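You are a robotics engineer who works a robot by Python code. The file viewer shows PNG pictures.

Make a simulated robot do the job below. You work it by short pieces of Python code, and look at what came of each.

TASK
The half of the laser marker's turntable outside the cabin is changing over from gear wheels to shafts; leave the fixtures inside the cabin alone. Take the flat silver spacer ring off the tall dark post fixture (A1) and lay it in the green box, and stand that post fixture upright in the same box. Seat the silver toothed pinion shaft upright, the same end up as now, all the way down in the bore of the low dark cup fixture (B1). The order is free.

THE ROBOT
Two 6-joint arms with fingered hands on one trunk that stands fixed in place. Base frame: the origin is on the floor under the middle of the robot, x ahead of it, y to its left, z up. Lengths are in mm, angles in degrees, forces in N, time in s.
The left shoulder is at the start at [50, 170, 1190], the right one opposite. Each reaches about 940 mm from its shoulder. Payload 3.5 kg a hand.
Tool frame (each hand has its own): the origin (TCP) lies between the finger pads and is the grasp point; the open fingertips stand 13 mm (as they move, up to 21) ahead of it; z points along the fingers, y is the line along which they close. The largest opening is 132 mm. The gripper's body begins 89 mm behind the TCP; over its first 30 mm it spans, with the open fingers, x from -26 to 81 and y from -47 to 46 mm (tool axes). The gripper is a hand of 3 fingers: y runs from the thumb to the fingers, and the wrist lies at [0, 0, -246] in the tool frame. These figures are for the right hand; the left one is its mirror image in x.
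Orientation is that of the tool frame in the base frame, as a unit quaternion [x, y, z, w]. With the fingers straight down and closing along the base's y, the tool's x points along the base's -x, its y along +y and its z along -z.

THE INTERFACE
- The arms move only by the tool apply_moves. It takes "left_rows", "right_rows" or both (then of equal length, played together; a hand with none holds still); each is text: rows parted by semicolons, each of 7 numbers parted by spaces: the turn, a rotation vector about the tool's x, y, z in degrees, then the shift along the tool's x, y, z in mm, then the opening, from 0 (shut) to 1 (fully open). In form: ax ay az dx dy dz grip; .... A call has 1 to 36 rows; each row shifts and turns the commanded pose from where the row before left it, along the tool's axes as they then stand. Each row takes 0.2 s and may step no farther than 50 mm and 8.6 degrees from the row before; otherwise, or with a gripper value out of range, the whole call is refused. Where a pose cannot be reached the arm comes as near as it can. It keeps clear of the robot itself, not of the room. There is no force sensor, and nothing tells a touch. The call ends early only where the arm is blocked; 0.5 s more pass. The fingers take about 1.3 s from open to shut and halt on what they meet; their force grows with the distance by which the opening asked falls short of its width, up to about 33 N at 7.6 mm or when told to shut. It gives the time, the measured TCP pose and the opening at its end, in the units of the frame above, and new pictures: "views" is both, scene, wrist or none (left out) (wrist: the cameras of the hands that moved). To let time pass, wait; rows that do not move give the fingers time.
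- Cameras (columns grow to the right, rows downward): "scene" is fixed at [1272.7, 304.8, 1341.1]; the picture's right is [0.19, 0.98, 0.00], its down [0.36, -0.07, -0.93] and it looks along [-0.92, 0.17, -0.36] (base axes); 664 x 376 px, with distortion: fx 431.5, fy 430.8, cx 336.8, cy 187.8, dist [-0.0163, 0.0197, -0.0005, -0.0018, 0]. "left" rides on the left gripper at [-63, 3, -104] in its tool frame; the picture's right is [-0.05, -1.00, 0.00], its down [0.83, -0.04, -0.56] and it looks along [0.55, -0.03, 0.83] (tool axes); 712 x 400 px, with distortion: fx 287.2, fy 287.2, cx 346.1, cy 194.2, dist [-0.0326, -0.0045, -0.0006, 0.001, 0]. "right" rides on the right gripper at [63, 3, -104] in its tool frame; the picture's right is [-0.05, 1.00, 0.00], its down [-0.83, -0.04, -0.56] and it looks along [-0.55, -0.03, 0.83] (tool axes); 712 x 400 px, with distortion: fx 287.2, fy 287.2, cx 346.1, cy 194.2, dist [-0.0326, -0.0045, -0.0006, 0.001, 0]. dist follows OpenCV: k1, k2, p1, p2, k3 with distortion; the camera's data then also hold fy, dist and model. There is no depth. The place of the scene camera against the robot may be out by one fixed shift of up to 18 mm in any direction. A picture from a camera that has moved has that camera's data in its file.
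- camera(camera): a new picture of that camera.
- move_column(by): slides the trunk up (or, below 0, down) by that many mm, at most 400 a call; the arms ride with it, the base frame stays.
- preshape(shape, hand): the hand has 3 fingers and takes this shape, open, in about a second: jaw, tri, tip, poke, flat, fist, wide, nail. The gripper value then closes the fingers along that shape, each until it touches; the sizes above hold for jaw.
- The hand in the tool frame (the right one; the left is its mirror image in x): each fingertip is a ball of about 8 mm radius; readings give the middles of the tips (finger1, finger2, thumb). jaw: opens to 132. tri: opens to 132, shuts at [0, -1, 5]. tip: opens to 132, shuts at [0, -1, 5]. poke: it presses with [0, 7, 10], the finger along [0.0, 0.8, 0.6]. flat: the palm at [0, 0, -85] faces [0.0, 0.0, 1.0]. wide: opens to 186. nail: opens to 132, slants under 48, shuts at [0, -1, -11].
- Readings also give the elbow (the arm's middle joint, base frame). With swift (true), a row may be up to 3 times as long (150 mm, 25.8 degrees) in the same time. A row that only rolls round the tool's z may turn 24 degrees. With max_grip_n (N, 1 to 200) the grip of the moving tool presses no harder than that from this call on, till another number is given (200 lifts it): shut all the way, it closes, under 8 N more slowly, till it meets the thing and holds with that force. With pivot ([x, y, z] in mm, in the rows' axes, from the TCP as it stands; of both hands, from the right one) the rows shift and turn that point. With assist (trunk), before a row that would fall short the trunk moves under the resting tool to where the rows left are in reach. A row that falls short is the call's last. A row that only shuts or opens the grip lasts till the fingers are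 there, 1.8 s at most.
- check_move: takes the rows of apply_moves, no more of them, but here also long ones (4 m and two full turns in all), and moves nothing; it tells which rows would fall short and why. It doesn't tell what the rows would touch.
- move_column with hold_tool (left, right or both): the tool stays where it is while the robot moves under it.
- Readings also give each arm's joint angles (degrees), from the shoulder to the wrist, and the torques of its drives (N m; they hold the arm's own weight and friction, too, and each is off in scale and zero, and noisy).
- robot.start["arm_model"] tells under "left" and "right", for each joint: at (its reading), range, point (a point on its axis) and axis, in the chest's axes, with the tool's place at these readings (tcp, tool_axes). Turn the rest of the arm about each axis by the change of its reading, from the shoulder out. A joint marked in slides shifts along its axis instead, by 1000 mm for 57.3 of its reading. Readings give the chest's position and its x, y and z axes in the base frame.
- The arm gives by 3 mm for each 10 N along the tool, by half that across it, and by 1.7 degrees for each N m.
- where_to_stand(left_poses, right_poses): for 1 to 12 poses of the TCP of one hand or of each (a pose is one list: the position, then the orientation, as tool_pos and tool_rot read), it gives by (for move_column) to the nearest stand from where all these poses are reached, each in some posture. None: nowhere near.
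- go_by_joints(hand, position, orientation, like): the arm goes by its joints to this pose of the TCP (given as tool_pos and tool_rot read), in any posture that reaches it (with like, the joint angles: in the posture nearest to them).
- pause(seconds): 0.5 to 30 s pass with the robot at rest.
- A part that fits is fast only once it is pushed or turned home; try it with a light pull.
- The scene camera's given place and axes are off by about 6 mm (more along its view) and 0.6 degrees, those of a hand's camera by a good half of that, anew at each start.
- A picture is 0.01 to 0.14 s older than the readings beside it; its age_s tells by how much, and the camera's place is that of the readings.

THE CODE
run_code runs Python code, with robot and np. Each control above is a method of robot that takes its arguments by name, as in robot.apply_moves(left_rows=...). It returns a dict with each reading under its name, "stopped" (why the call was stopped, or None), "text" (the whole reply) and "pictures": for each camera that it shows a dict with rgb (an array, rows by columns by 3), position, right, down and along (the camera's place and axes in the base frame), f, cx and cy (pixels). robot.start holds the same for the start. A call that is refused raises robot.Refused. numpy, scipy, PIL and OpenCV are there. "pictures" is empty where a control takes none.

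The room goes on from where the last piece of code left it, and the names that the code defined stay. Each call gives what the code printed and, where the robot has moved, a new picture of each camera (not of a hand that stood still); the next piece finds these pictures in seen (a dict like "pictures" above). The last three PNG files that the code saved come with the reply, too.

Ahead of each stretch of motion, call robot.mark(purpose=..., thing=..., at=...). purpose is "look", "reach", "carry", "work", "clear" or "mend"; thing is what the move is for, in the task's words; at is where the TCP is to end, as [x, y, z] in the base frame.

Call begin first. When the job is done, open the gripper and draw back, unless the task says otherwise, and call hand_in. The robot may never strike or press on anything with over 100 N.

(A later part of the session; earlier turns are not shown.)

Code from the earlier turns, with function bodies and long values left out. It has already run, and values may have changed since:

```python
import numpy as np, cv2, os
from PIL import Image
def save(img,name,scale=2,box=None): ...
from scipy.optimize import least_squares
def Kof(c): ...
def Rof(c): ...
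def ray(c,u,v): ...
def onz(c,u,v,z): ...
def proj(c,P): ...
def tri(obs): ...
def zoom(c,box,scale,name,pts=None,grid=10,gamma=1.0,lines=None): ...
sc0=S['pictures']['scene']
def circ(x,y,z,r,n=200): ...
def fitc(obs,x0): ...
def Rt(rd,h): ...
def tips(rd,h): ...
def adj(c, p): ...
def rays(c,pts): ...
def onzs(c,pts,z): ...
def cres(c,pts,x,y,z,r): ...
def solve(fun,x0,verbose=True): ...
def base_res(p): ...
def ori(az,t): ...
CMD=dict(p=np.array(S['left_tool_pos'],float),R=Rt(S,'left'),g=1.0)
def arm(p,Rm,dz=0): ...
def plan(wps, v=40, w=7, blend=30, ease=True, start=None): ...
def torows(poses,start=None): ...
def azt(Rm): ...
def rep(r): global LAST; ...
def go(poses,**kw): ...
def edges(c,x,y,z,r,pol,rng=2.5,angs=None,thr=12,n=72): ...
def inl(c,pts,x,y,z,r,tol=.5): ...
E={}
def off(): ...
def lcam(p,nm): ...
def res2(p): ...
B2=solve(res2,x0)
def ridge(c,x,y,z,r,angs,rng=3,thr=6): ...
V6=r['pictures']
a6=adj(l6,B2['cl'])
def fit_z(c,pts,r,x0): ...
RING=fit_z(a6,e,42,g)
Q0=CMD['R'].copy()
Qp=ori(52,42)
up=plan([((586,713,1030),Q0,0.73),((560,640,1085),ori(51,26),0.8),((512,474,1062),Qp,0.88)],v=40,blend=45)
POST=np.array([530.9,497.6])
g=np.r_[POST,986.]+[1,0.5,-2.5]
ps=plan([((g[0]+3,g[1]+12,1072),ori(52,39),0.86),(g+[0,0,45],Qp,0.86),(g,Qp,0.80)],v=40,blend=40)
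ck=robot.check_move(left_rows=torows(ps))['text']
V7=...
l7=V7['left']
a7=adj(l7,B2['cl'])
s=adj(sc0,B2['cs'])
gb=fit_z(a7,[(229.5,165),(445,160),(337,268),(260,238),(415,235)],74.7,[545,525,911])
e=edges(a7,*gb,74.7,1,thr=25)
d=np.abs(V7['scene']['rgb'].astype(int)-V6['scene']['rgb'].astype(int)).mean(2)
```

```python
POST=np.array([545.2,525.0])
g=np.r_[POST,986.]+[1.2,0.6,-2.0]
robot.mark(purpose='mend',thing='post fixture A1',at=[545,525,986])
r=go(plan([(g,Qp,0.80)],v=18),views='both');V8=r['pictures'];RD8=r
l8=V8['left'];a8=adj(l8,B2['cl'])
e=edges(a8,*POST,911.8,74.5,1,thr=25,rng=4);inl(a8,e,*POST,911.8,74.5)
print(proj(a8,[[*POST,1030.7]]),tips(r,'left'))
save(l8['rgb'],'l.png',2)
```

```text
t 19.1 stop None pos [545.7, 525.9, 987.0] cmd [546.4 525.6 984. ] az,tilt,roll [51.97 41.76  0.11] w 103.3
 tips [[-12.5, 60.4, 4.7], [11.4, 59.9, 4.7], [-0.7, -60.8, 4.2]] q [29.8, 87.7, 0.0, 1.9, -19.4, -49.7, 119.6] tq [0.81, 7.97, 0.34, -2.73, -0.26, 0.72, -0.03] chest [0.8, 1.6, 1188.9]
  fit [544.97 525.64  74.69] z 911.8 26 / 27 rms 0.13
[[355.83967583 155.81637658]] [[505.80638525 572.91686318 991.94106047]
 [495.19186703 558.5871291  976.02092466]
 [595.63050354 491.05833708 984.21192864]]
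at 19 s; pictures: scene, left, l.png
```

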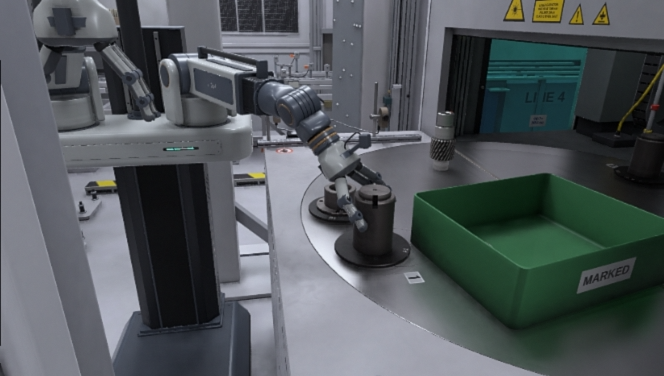

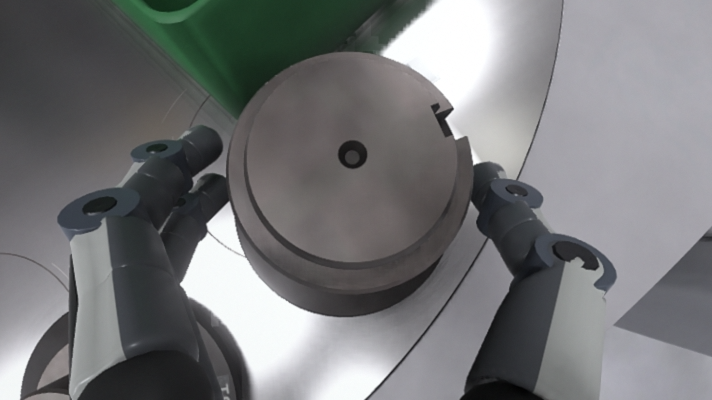

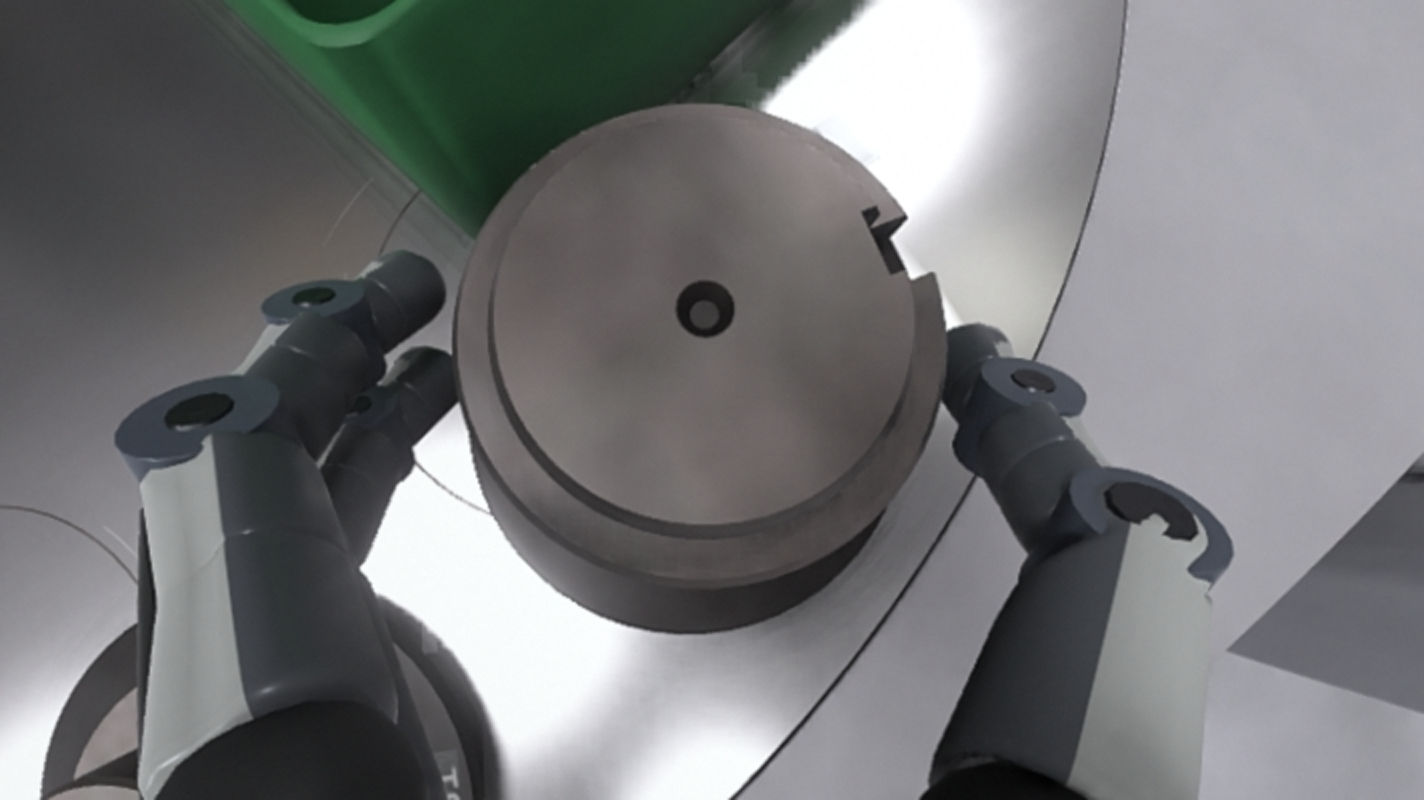

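```python
robot.mark(purpose='reach',thing='post fixture A1',at=[545,525,986])
r=go([(CMD['p'],CMD['R'],0.0)],max_grip_n=200,views='both');V9=r['pictures'];RD9=r
print(tips(r,'left'))
save(V9['left']['rgb'],'l.png',2)
zoom(V9['scene'],(300,120,430,280),6,'c.png',gamma=.7)
```

```text
t 21.3 stop None pos [545.0, 524.6, 985.4] cmd [546.4 525.6 984. ] az,tilt,roll [51.91 41.83  0.25] w 68.4
 tips [[-11.9, 41.3, 4.4], [12.2, 42.8, 5.2], [-0.1, -44.7, 3.4]] q [29.8, 87.6, 0.0, 1.9, -19.5, -49.6, 119.6] tq [0.13, 7.3, 0.55, -2.62, -0.16, 0.56, 0.05] chest [0.8, 1.7, 1188.9]
[[519.79304042 559.35457522 990.2361855 ]
 [507.80631161 546.61128005 973.57404996]
 [581.61583106 498.8732519  982.74004731]]
at 21 s; pictures: scene, left, l.png, c.png
```

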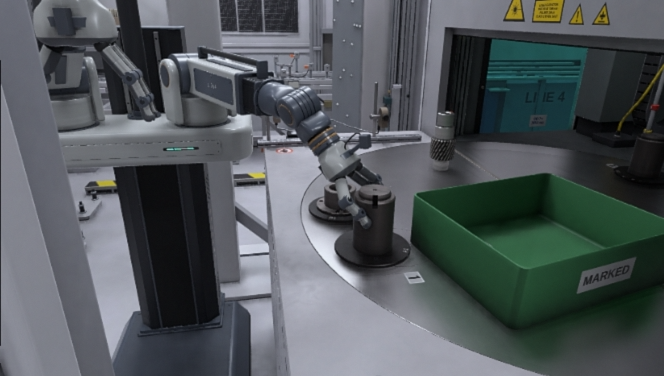

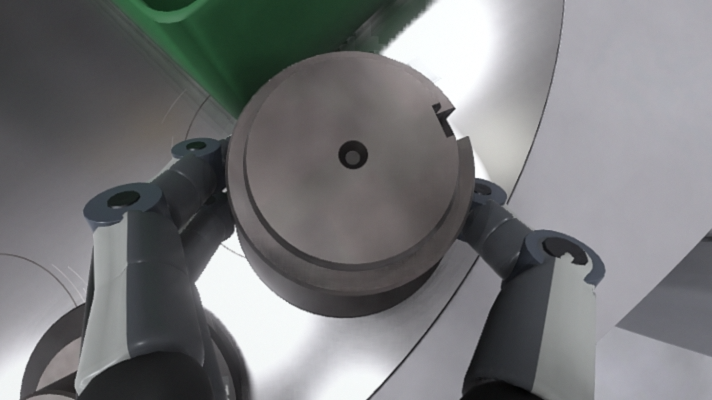

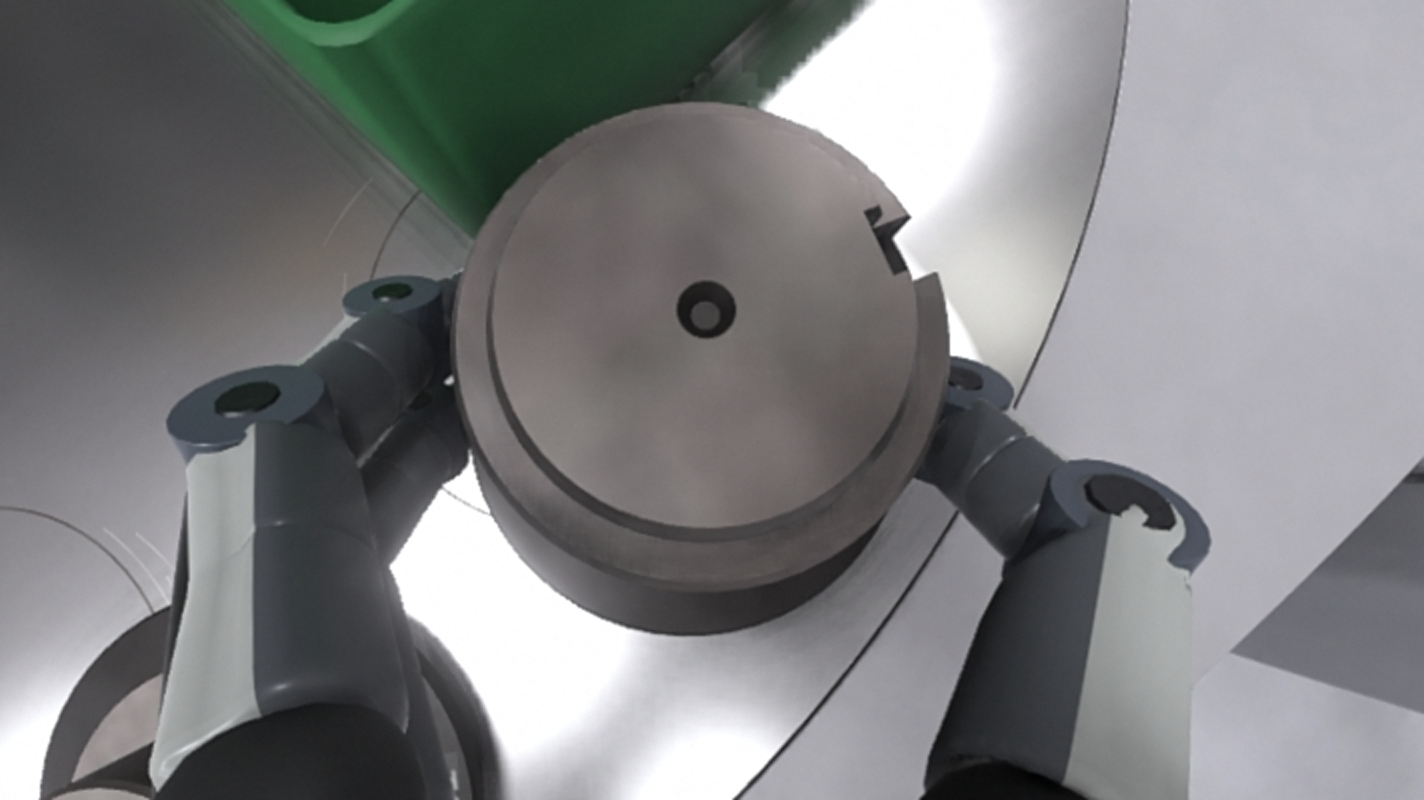

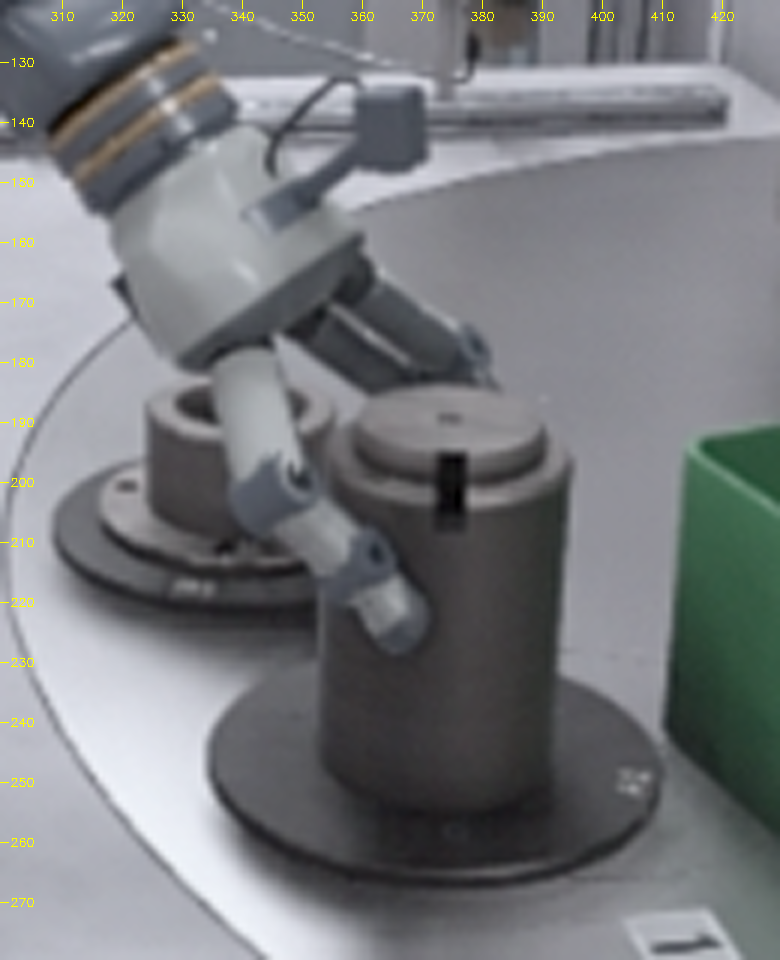

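```python
robot.mark(purpose='carry',thing='post fixture A1',at=[566,846,990])
p0=CMD['p'].copy()
r=go([(p0+d,Qp,0.) for d in([0,0,3],[0,-1,10],[0,-4,22],[0,-7,34],[0,-8,40])],views='both');V10=r['pictures'];RD10=r
save(V10['left']['rgb'],'l.png',2)
zoom(V10['scene'],(300,100,430,280),6,'c.png',gamma=.7)
```

```text
t 22.7 stop None pos [546.4, 517.7, 1024.9] cmd [ 546.4  517.6 1024. ] az,tilt,roll [51.84 41.98  0.06] w 68.5
 tips [[-11.9, 41.3, 4.4], [12.2, 42.8, 5.2], [-0.1, -44.7, 3.4]] q [28.8, 92.8, 0.0, 1.6, -18.8, -54.6, 118.7] tq [0.98, 15.93, 0.42, 2.53, -1.73, 3.56, 0.05] chest [1.5, 2.1, 1189.4]
at 23 s; pictures: scene, left, l.png, c.png
```

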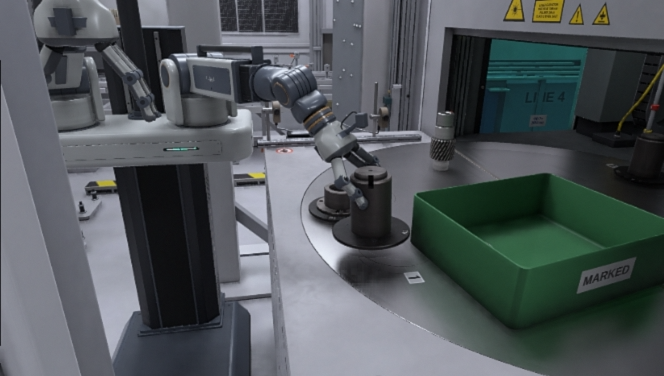

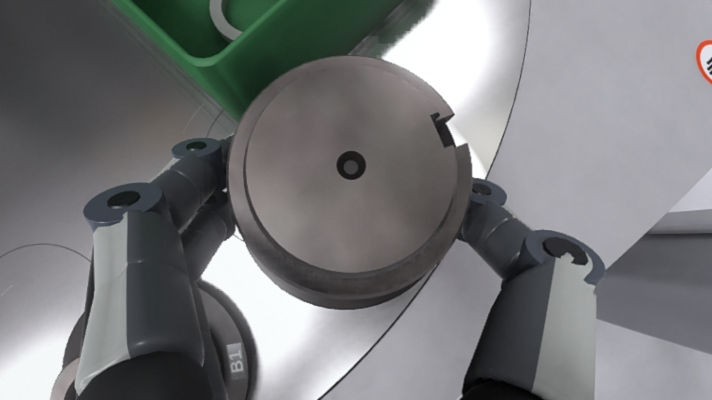

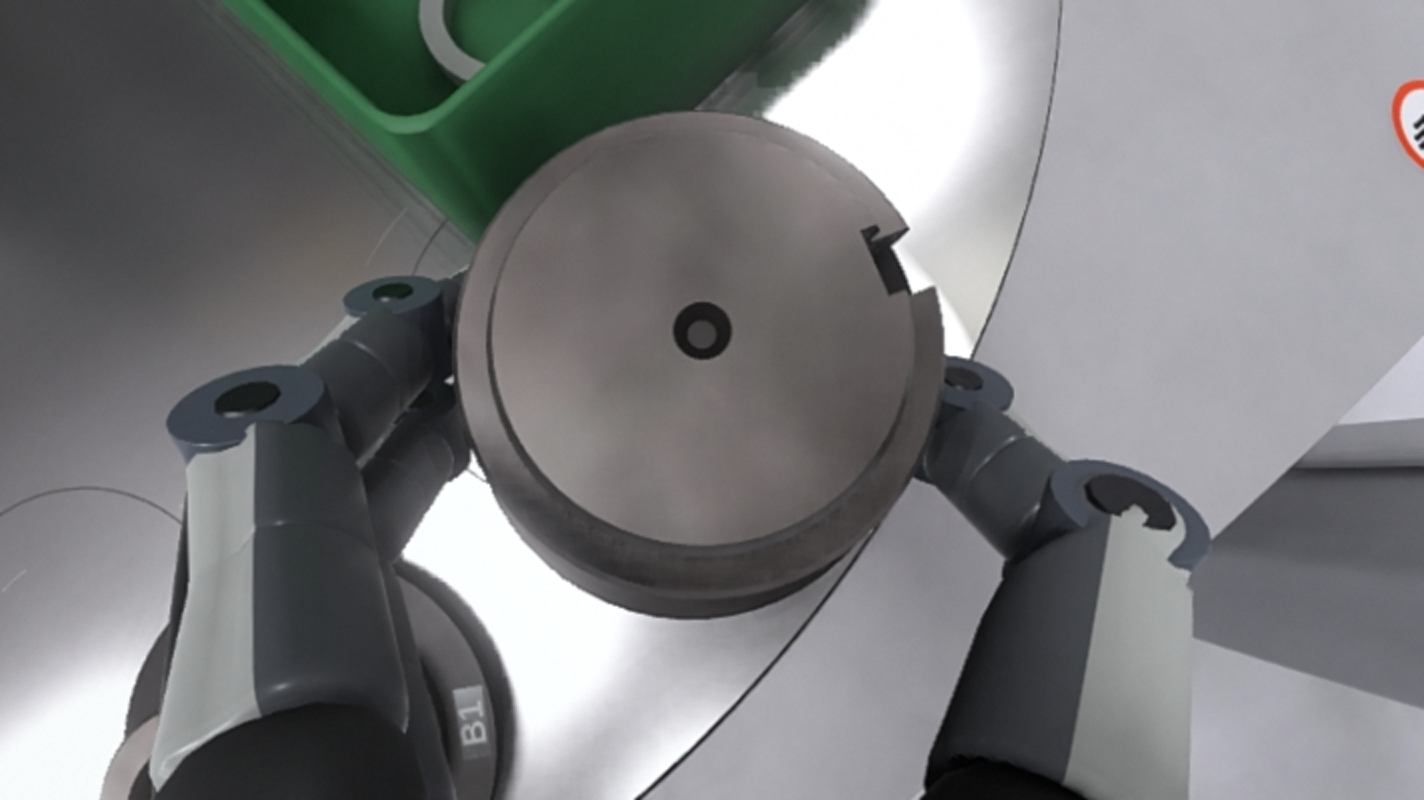

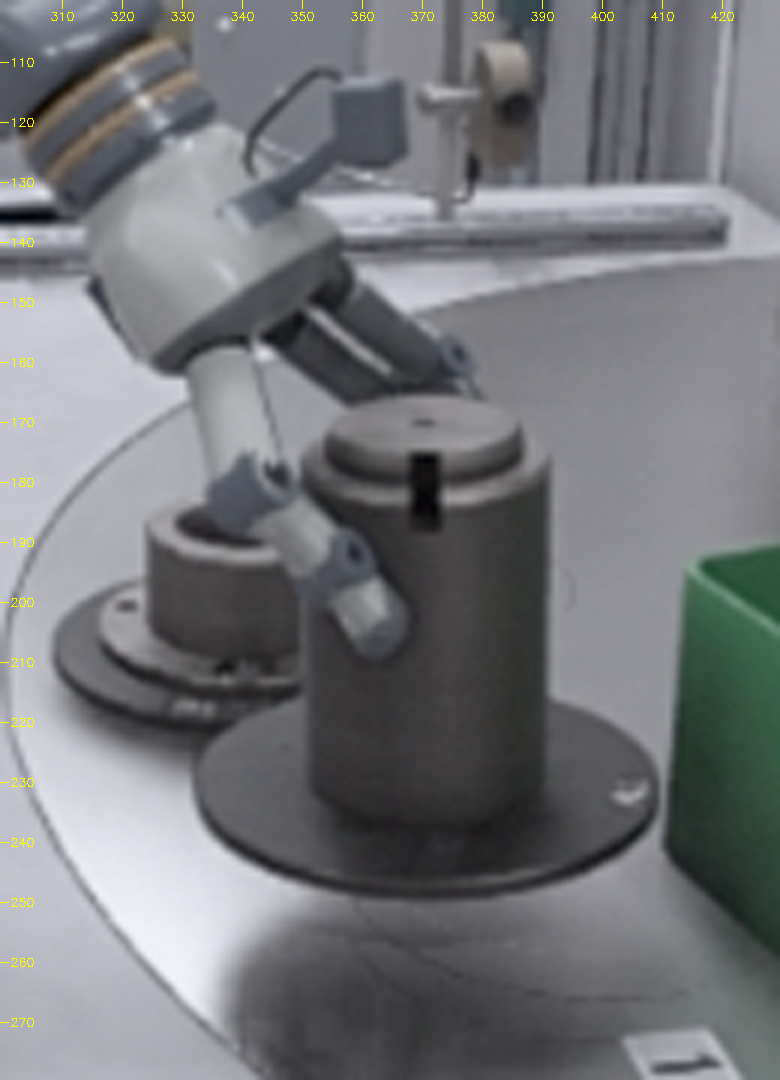

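```python
ps=plan([((546.5,517,1132),Qp,0.),((572,780,1126),Qp,0.),((566,846,1100),Qp,0.)],v=30,blend=36)
print([(np.round(p).tolist(),arm(p,Q)[0]) for p,Q,_ in ps])
ck=robot.check_move(left_rows=torows(ps+[(np.array([568,851,985.]),Qp,0)]))['text'];print(ck)
```

```text
[([546.0, 518.0, 1033.0], 452), ([546.0, 517.0, 1054.0], 453), ([546.0, 517.0, 1083.0], 457), ([547.0, 519.0, 1111.0], 464), ([548.0, 532.0, 1127.0], 475), ([550.0, 557.0, 1131.0], 490), ([553.0, 586.0, 1130.0], 508), ([556.0, 615.0, 1130.0], 527), ([559.0, 645.0, 1129.0], 547), ([562.0, 674.0, 1128.0], 568), ([565.0, 704.0, 1128.0], 590), ([567.0, 733.0, 1127.0], 612), ([570.0, 762.0, 1126.0], 634), ([570.0, 791.0, 1120.0], 655), ([568.0, 819.0, 1111.0], 673), ([567.0, 838.0, 1103.0], 686), ([566.0, 846.0, 1100.0], 691)]
every row is in reach
left fingertips at the last pose, as now bent (base frame): [[542.0, 886.0, 992.0], [530.0, 873.0, 976.0], [604.0, 826.0, 985.0]]
at 23 s; pictures: scene
```

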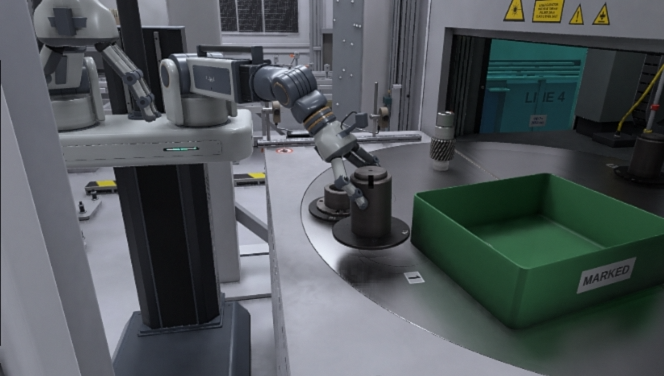

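```python
r=go(ps,views='both');V11=r['pictures'];RD11=r
save(V11['left']['rgb'],'l.png',2)
zoom(V11['scene'],(400,60,664,280),5,'c.png',gamma=.7)
```

```text
t 27.2 stop None pos [565.2, 846.4, 1103.3] cmd [ 566.  846. 1100.] az,tilt,roll [51.99 41.91  0.16] w 68.6
 tips [[-11.9, 41.3, 4.4], [11.8, 41.9, 5.4], [-0.1, -44.7, 3.4]] q [52.9, 98.4, 0.0, 15.4, 0.7, -56.3, 88.9] tq [0.76, 23.74, 0.56, 9.05, -0.01, 3.95, 0.02] chest [1.3, 3.0, 1188.6]
at 27 s; pictures: scene, left, l.png, c.png
```

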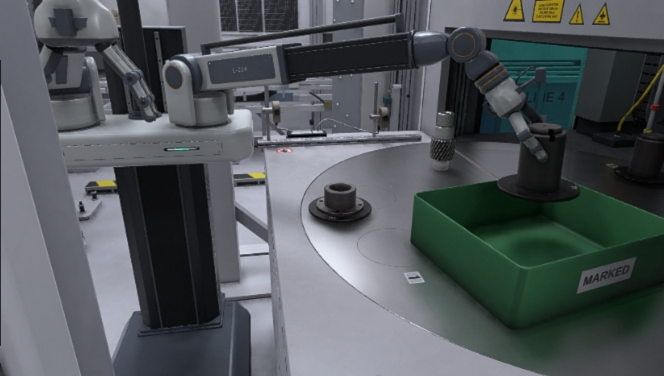

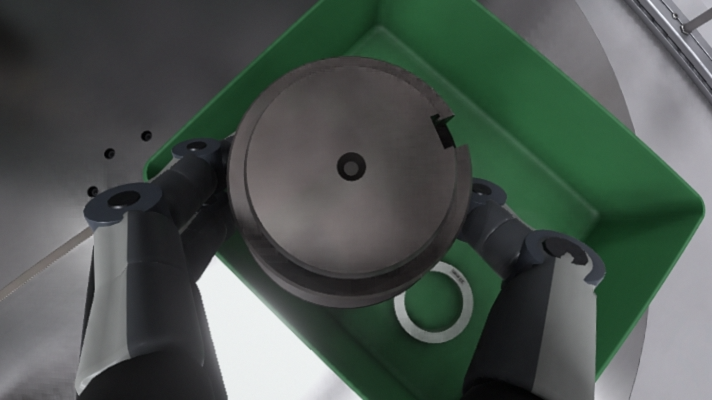

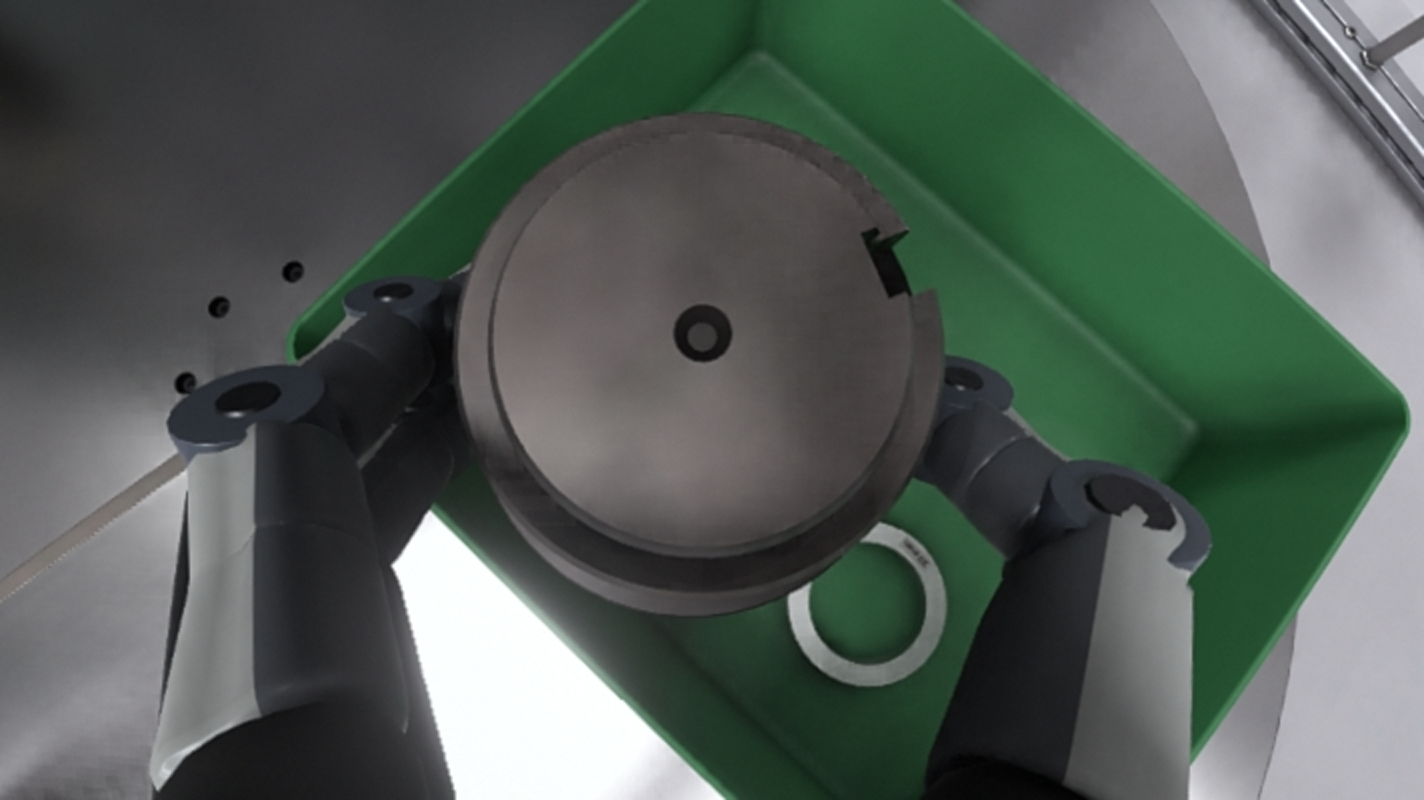

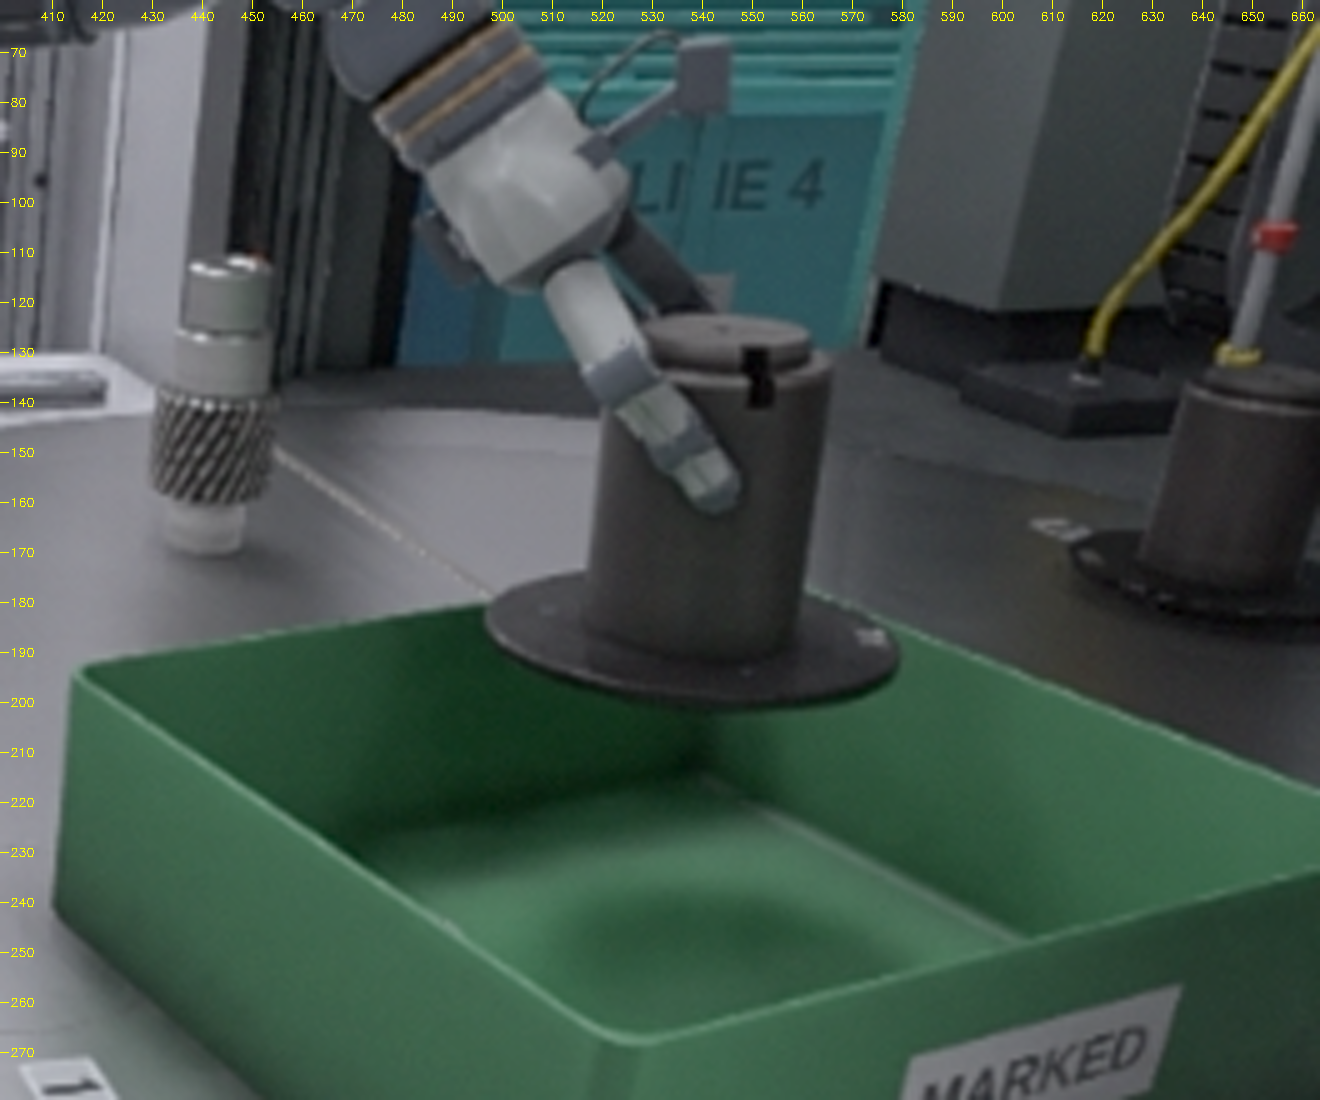

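```python
l11=V11['left'];a11=adj(l11,B2['cl'])
e=edges(a11,*RING,42,-1,rng=4,thr=25);print('ring',fit_z(a11,e,42,RING))
Aa=np.array([518,606.]);U=np.array([.981,.195]);Vv=np.array([-.195,.981])
uv=lambda P:np.round([(P[:2]-Aa)@U,(P[:2]-Aa)@Vv],1)
print('rim',[uv(onz(a11,u,v,1006)) for u,v in [(216,256),(300,339),(362,399),(143,174),(250,63),(321,0),(704,208)]])
Pb=tri([(a11,347,150),(s,538,186)])
print('post foot',fitc([(s,[(496.5,183),(579.5,190),(540,199.5)]),(a11,[(347,307.5),(290,291),(400,292)])],[568,850,1025,75]))
fin=np.array([568.5,850.5,987.])
ps=plan([(fin+[-2,-2.5,20],Qp,0.)],v=28)[:-1]+[(fin+d,Qp,0.) for d in([-2,-2.5,17],[-2,-2.5,11],[-1.5,-2,6],[-.7,-1,2.5],[0,0,0])]
print([np.round(p[2]) for p,_,_ in ps],arm(fin,Qp),uv(fin))
```

```text
ring [589.55417929 717.4044343  913.76558407]
rim [array([  1.3, 270.7]), array([  1.7, 184.9]), array([  1.7, 124.4]), array([  5. , 356.6]), array([125.7, 362.8]), array([207.9, 361.8]), array([298.4,   4.8])]
post foot (array([ 570. ,  851.7, 1026.1,   75.4]), array([ 1.1,  0.3, -0.5,  0.6, -0.5, -0.5]))
[np.float64(1093.0), np.float64(1077.0), np.float64(1054.0), np.float64(1030.0), np.float64(1014.0), np.float64(1004.0), np.float64(998.0), np.float64(993.0), np.float64(990.0), np.float64(987.0)] (690, 46) [ 97.2 230. ]
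at 27 s; pictures: none, as the robot has not moved
```

```python
r=go(ps,views='both');V12=r['pictures'];RD12=r
save(V12['left']['rgb'],'l.png',2)
zoom(V12['scene'],(400,100,664,300),5,'c.png',gamma=.7)
```

```text
t 29.6 stop None pos [567.8, 850.9, 992.0] cmd [568.5 850.5 987. ] az,tilt,roll [51.99 41.91  0.16] w 68.6
 tips [[-11.9, 41.3, 4.4], [11.8, 41.9, 5.4], [-0.1, -44.7, 3.4]] q [52.9, 89.1, 0.0, 15.3, 0.7, -47.1, 88.7] tq [1.14, 20.52, 0.35, -3.36, -0.05, 2.99, -0.01] chest [1.2, 2.8, 1188.7]
at 30 s; pictures: scene, left, l.png, c.png
```

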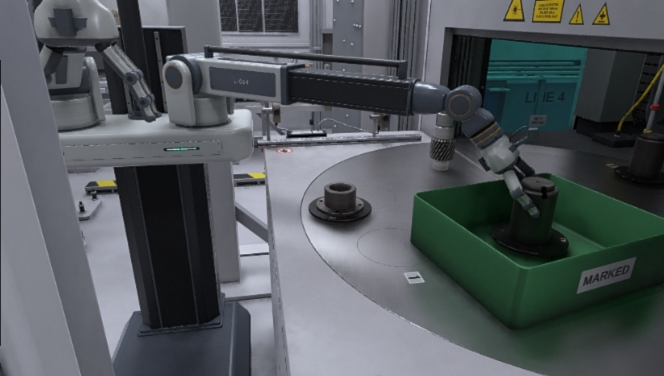

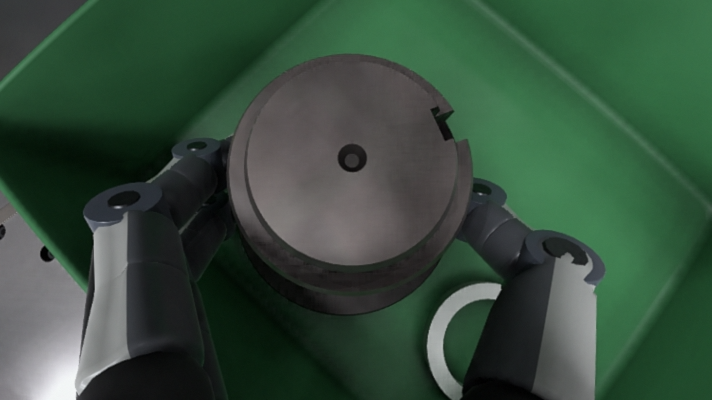

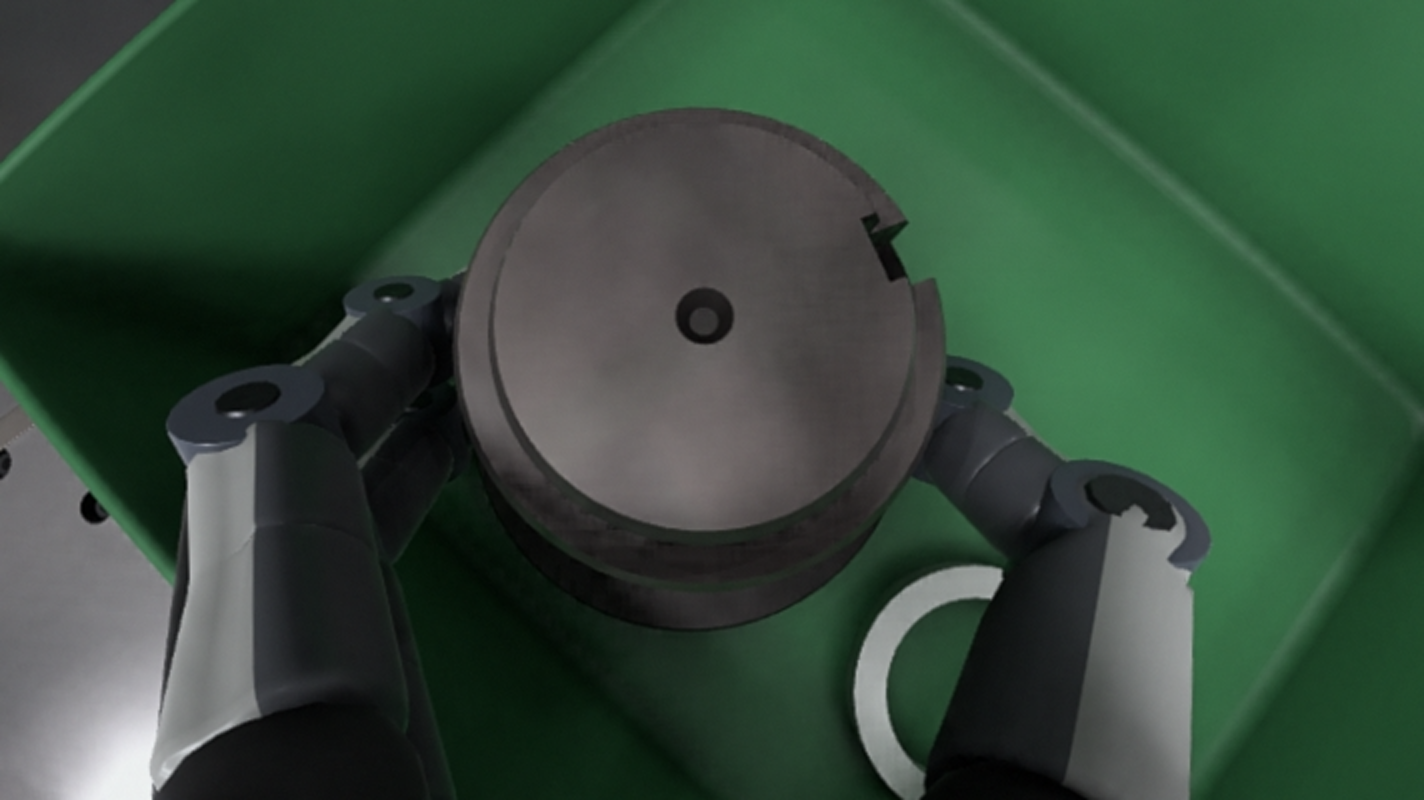

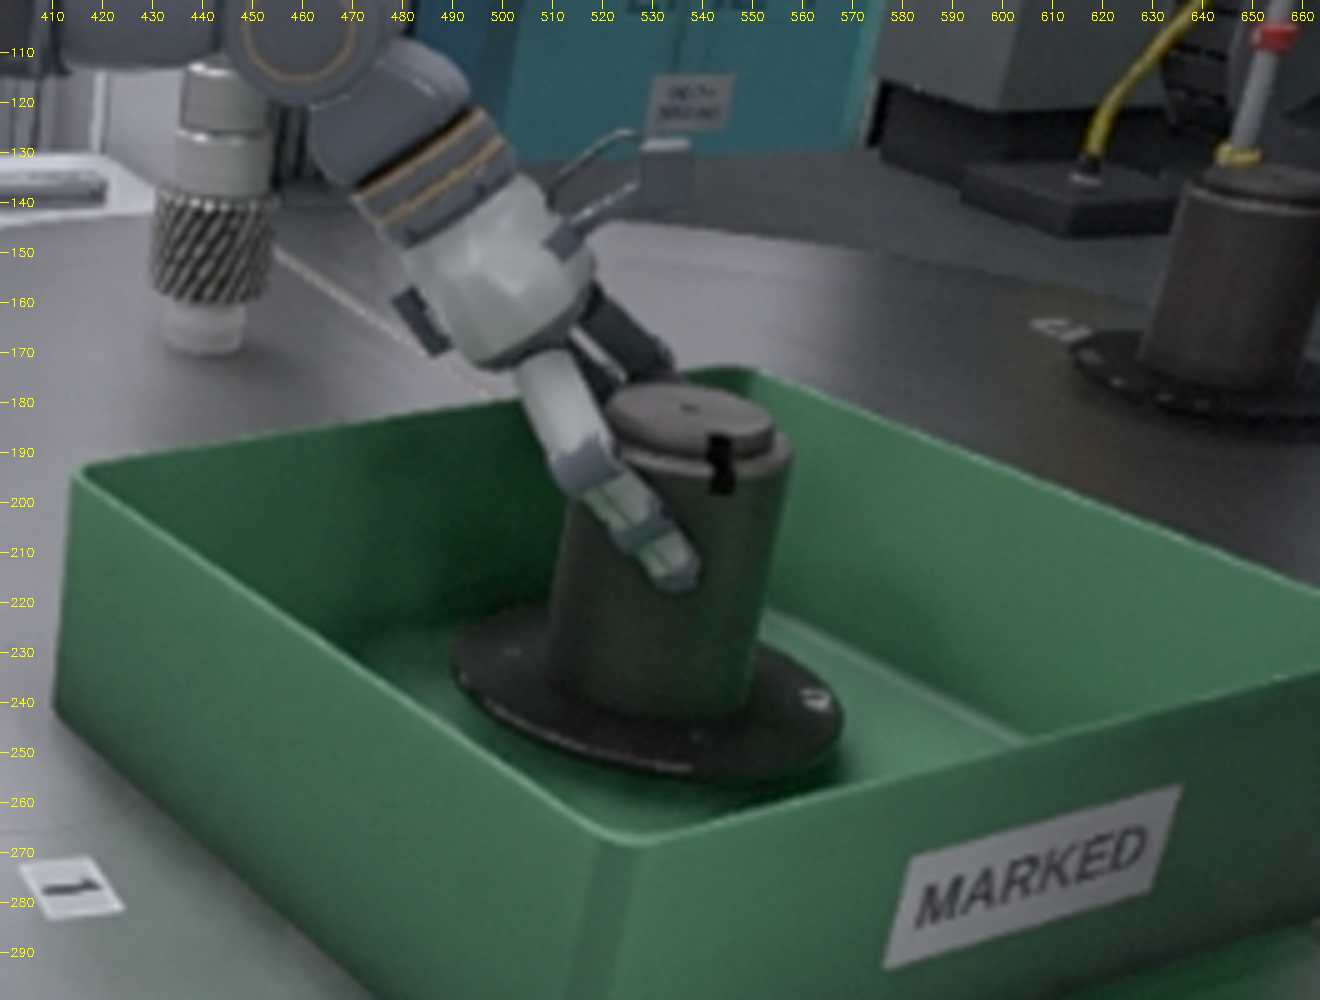

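```python
p0=CMD['p'].copy()
r=go([(p0+[0.3,0.4,-2],Qp,0.),(p0+[0.5,0.7,-3.5],Qp,0.)])
robot.mark(purpose='clear',thing='post fixture A1',at=[540,815,1090])
r=go([(CMD['p']+[0,0,1],Qp,0.55),(CMD['p']+[0,0,2],Qp,0.64),(CMD['p']+[0,0,2.5],Qp,0.74)],views='both');V13=r['pictures'];RD13=r
save(V13['left']['rgb'],'l.png',2)
print('table edge',[np.round(onz(s,u,v,898)) for u,v in [(265,150),(277,270),(289,375)]])
print('pillar foot',[np.round(onz(s,u,v,898)) for u,v in [(421,130),(431,137),(456,139)]])
print('pinion foot',[np.round(onz(s,440,167.7,z)) for z in (896,898,900)])
for y in (980,1000,1020,1060):
    o=[]
    for u,v in [(445,27),(550,37),(663,51)]:
        d=ray(s,u,v);o.append(np.round(s['position']+d*(y-s['position'][1])/d[1]))
    print(y,o)
zoom(V11['scene'],(410,100,480,185),11,'b.png',gamma=0.8,grid=5)
```

```text
t 30.1 stop None pos [567.5, 852.1, 990.9] cmd [569.  851.2 983.5] az,tilt,roll [52.04 41.86  0.31] w 68.6
 tips [[-11.9, 41.3, 4.4], [11.8, 41.9, 5.4], [-0.1, -44.7, 3.4]] q [52.9, 89.0, 0.0, 15.3, 0.6, -47.0, 88.7] tq [1.36, 17.91, 0.42, -3.85, -0.15, 2.4, 0.13] chest [1.9, 2.2, 1189.2]
t 37.0 stop None pos [569.9, 851.4, 988.1] cmd [569.  851.2 986. ] az,tilt,roll [51.95 41.86  0.07] w 93.7
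 tips [[-11.5, 57.4, 5.5], [12.5, 56.8, 5.4], [0.0, -58.4, 3.9]] q [52.9, 88.6, 0.0, 15.5, 0.8, -46.5, 88.7] tq [0.8, 11.58, 0.52, -1.61, -0.07, 0.82, 0.01] chest [0.2, 1.9, 1188.9]
table edge [array([-197.,  343.,  898.]), array([582., 335., 898.]), array([837., 334., 898.])]
pillar foot [array([-392.,  994.,  898.]), array([-278.,  991.,  898.]), array([-235., 1076.,  898.])]
pinion foot [array([ 75., 875., 896.]), array([ 81., 872., 898.]), array([ 86., 870., 900.])]
980 [array([-221.,  980., 1306.]), array([ 350.,  980., 1296.]), array([ 644.,  980., 1286.])]
1000 [array([-265., 1000., 1305.]), array([ 323., 1000., 1295.]), array([ 625., 1000., 1285.])]
1020 [array([-310., 1020., 1304.]), array([ 295., 1020., 1294.]), array([ 606., 1020., 1283.])]
1060 [array([-398., 1060., 1303.]), array([ 240., 1060., 1292.]), array([ 569., 1060., 1281.])]
at 37 s; pictures: scene, left, l.png, b.png
```

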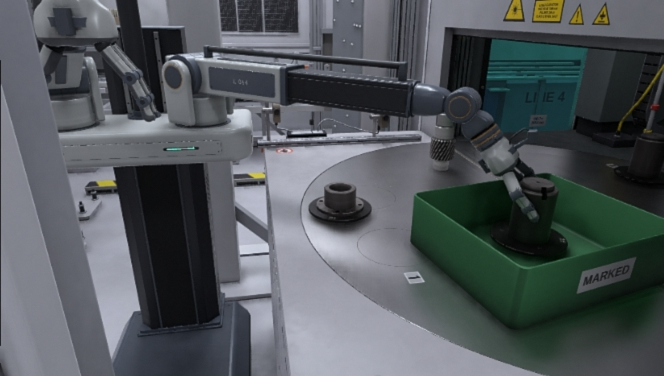

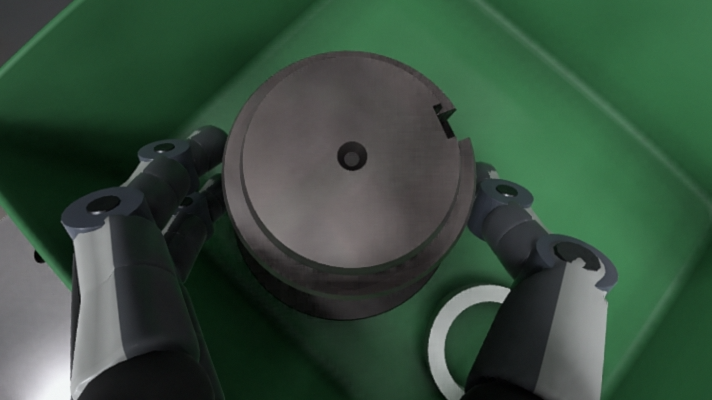

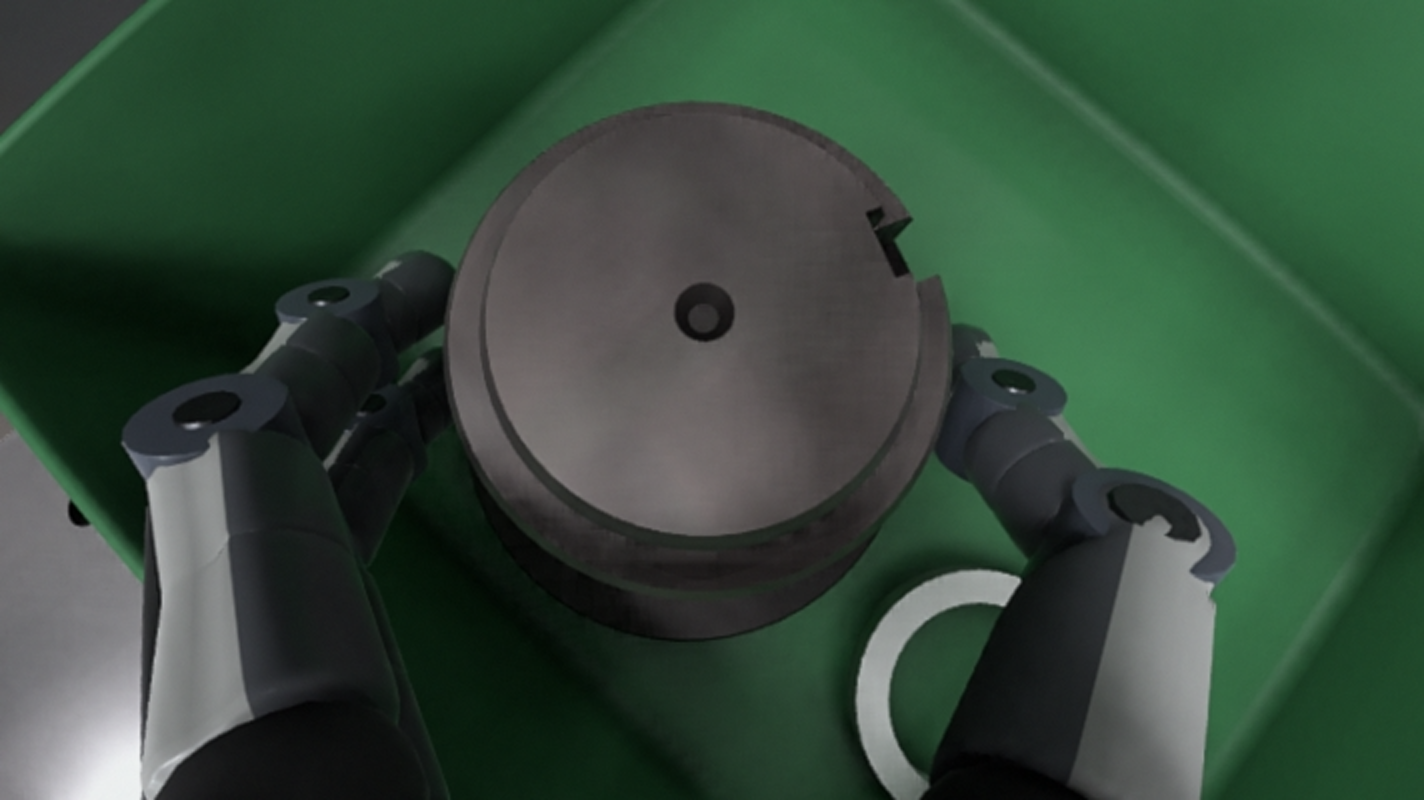

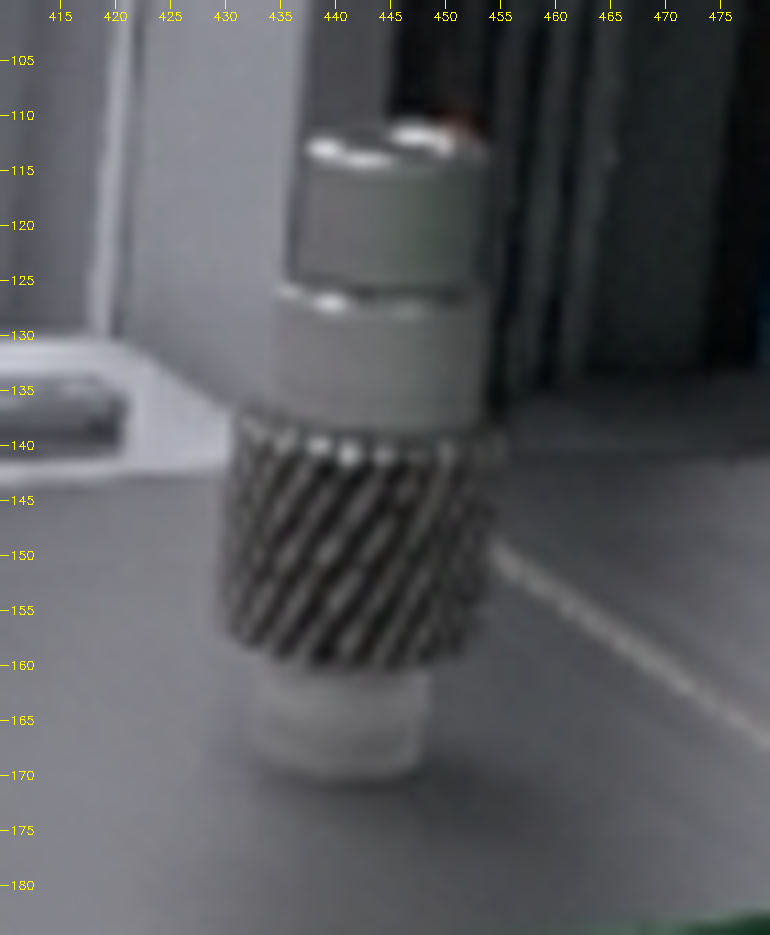

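```python
for v,nm in((112.8,'top'),(125.5,'step'),(138.5,'gear top'),(158,'gear bottom')):
    d=ray(s,444,v);t=(81-s['position'][0])/d[0];print(nm,np.round(s['position']+d*t))
ps=plan([((561,841,1040),Qp,0.76),((530,818,1098),ori(55,39),0.76),((330,805,1135),ori(88,24),0.76)],v=42,blend=35)
print([(np.round(p).tolist(),arm(p,Q)) for p,Q,_ in ps])
ck=robot.check_move(left_rows=torows(ps))['text'];print(ck)
if 'every row' in ck:
    robot.mark(purpose='clear',thing='post fixture A1',at=[330,805,1135])
    r=go(ps,views='both');V14=r['pictures'];RD14=r
    save(V14['left']['rgb'],'l.png',2)
    zoom(V14['scene'],(400,100,664,300),5,'c.png',gamma=.7)
```

```text
top [  81.  867. 1071.]
step [  81.  871. 1032.]
gear top [ 81. 875. 992.]
gear bottom [ 81. 882. 929.]
[([567.0, 849.0, 997.0], (688, 47)), ([563.0, 844.0, 1023.0], (682, 49)), ([552.0, 834.0, 1057.0], (672, 53)), ([533.0, 823.0, 1086.0], (661, 58)), ([505.0, 817.0, 1102.0], (651, 63)), ([470.0, 814.0, 1109.0], (642, 67)), ([435.0, 812.0, 1116.0], (635, 71)), ([400.0, 810.0, 1122.0], (630, 75)), ([365.0, 807.0, 1129.0], (626, 80)), ([341.0, 806.0, 1133.0], (625, 83)), ([330.0, 805.0, 1135.0], (625, 84))]
every row is in reach
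left fingertips at the last pose, as now bent (base frame): [[273.0, 820.0, 1138.0], [273.0, 798.0, 1127.0], [387.0, 805.0, 1134.0]]
t 40.2 stop None pos [330.1, 805.6, 1137.8] cmd [ 330.  805. 1135.] az,tilt,roll [87.83 24.    0.3 ] w 99.7
 tips [[-11.7, 58.1, 4.9], [11.4, 57.3, 5.6], [-0.1, -59.1, 3.9]] q [62.6, 106.2, 0.0, 11.8, -10.2, -84.4, 114.3] tq [0.66, 9.8, 0.51, 9.5, -0.29, 0.54, 0.1] chest [-0.0, 1.8, 1188.9]
at 40 s; pictures: scene, left, l.png, c.png
```

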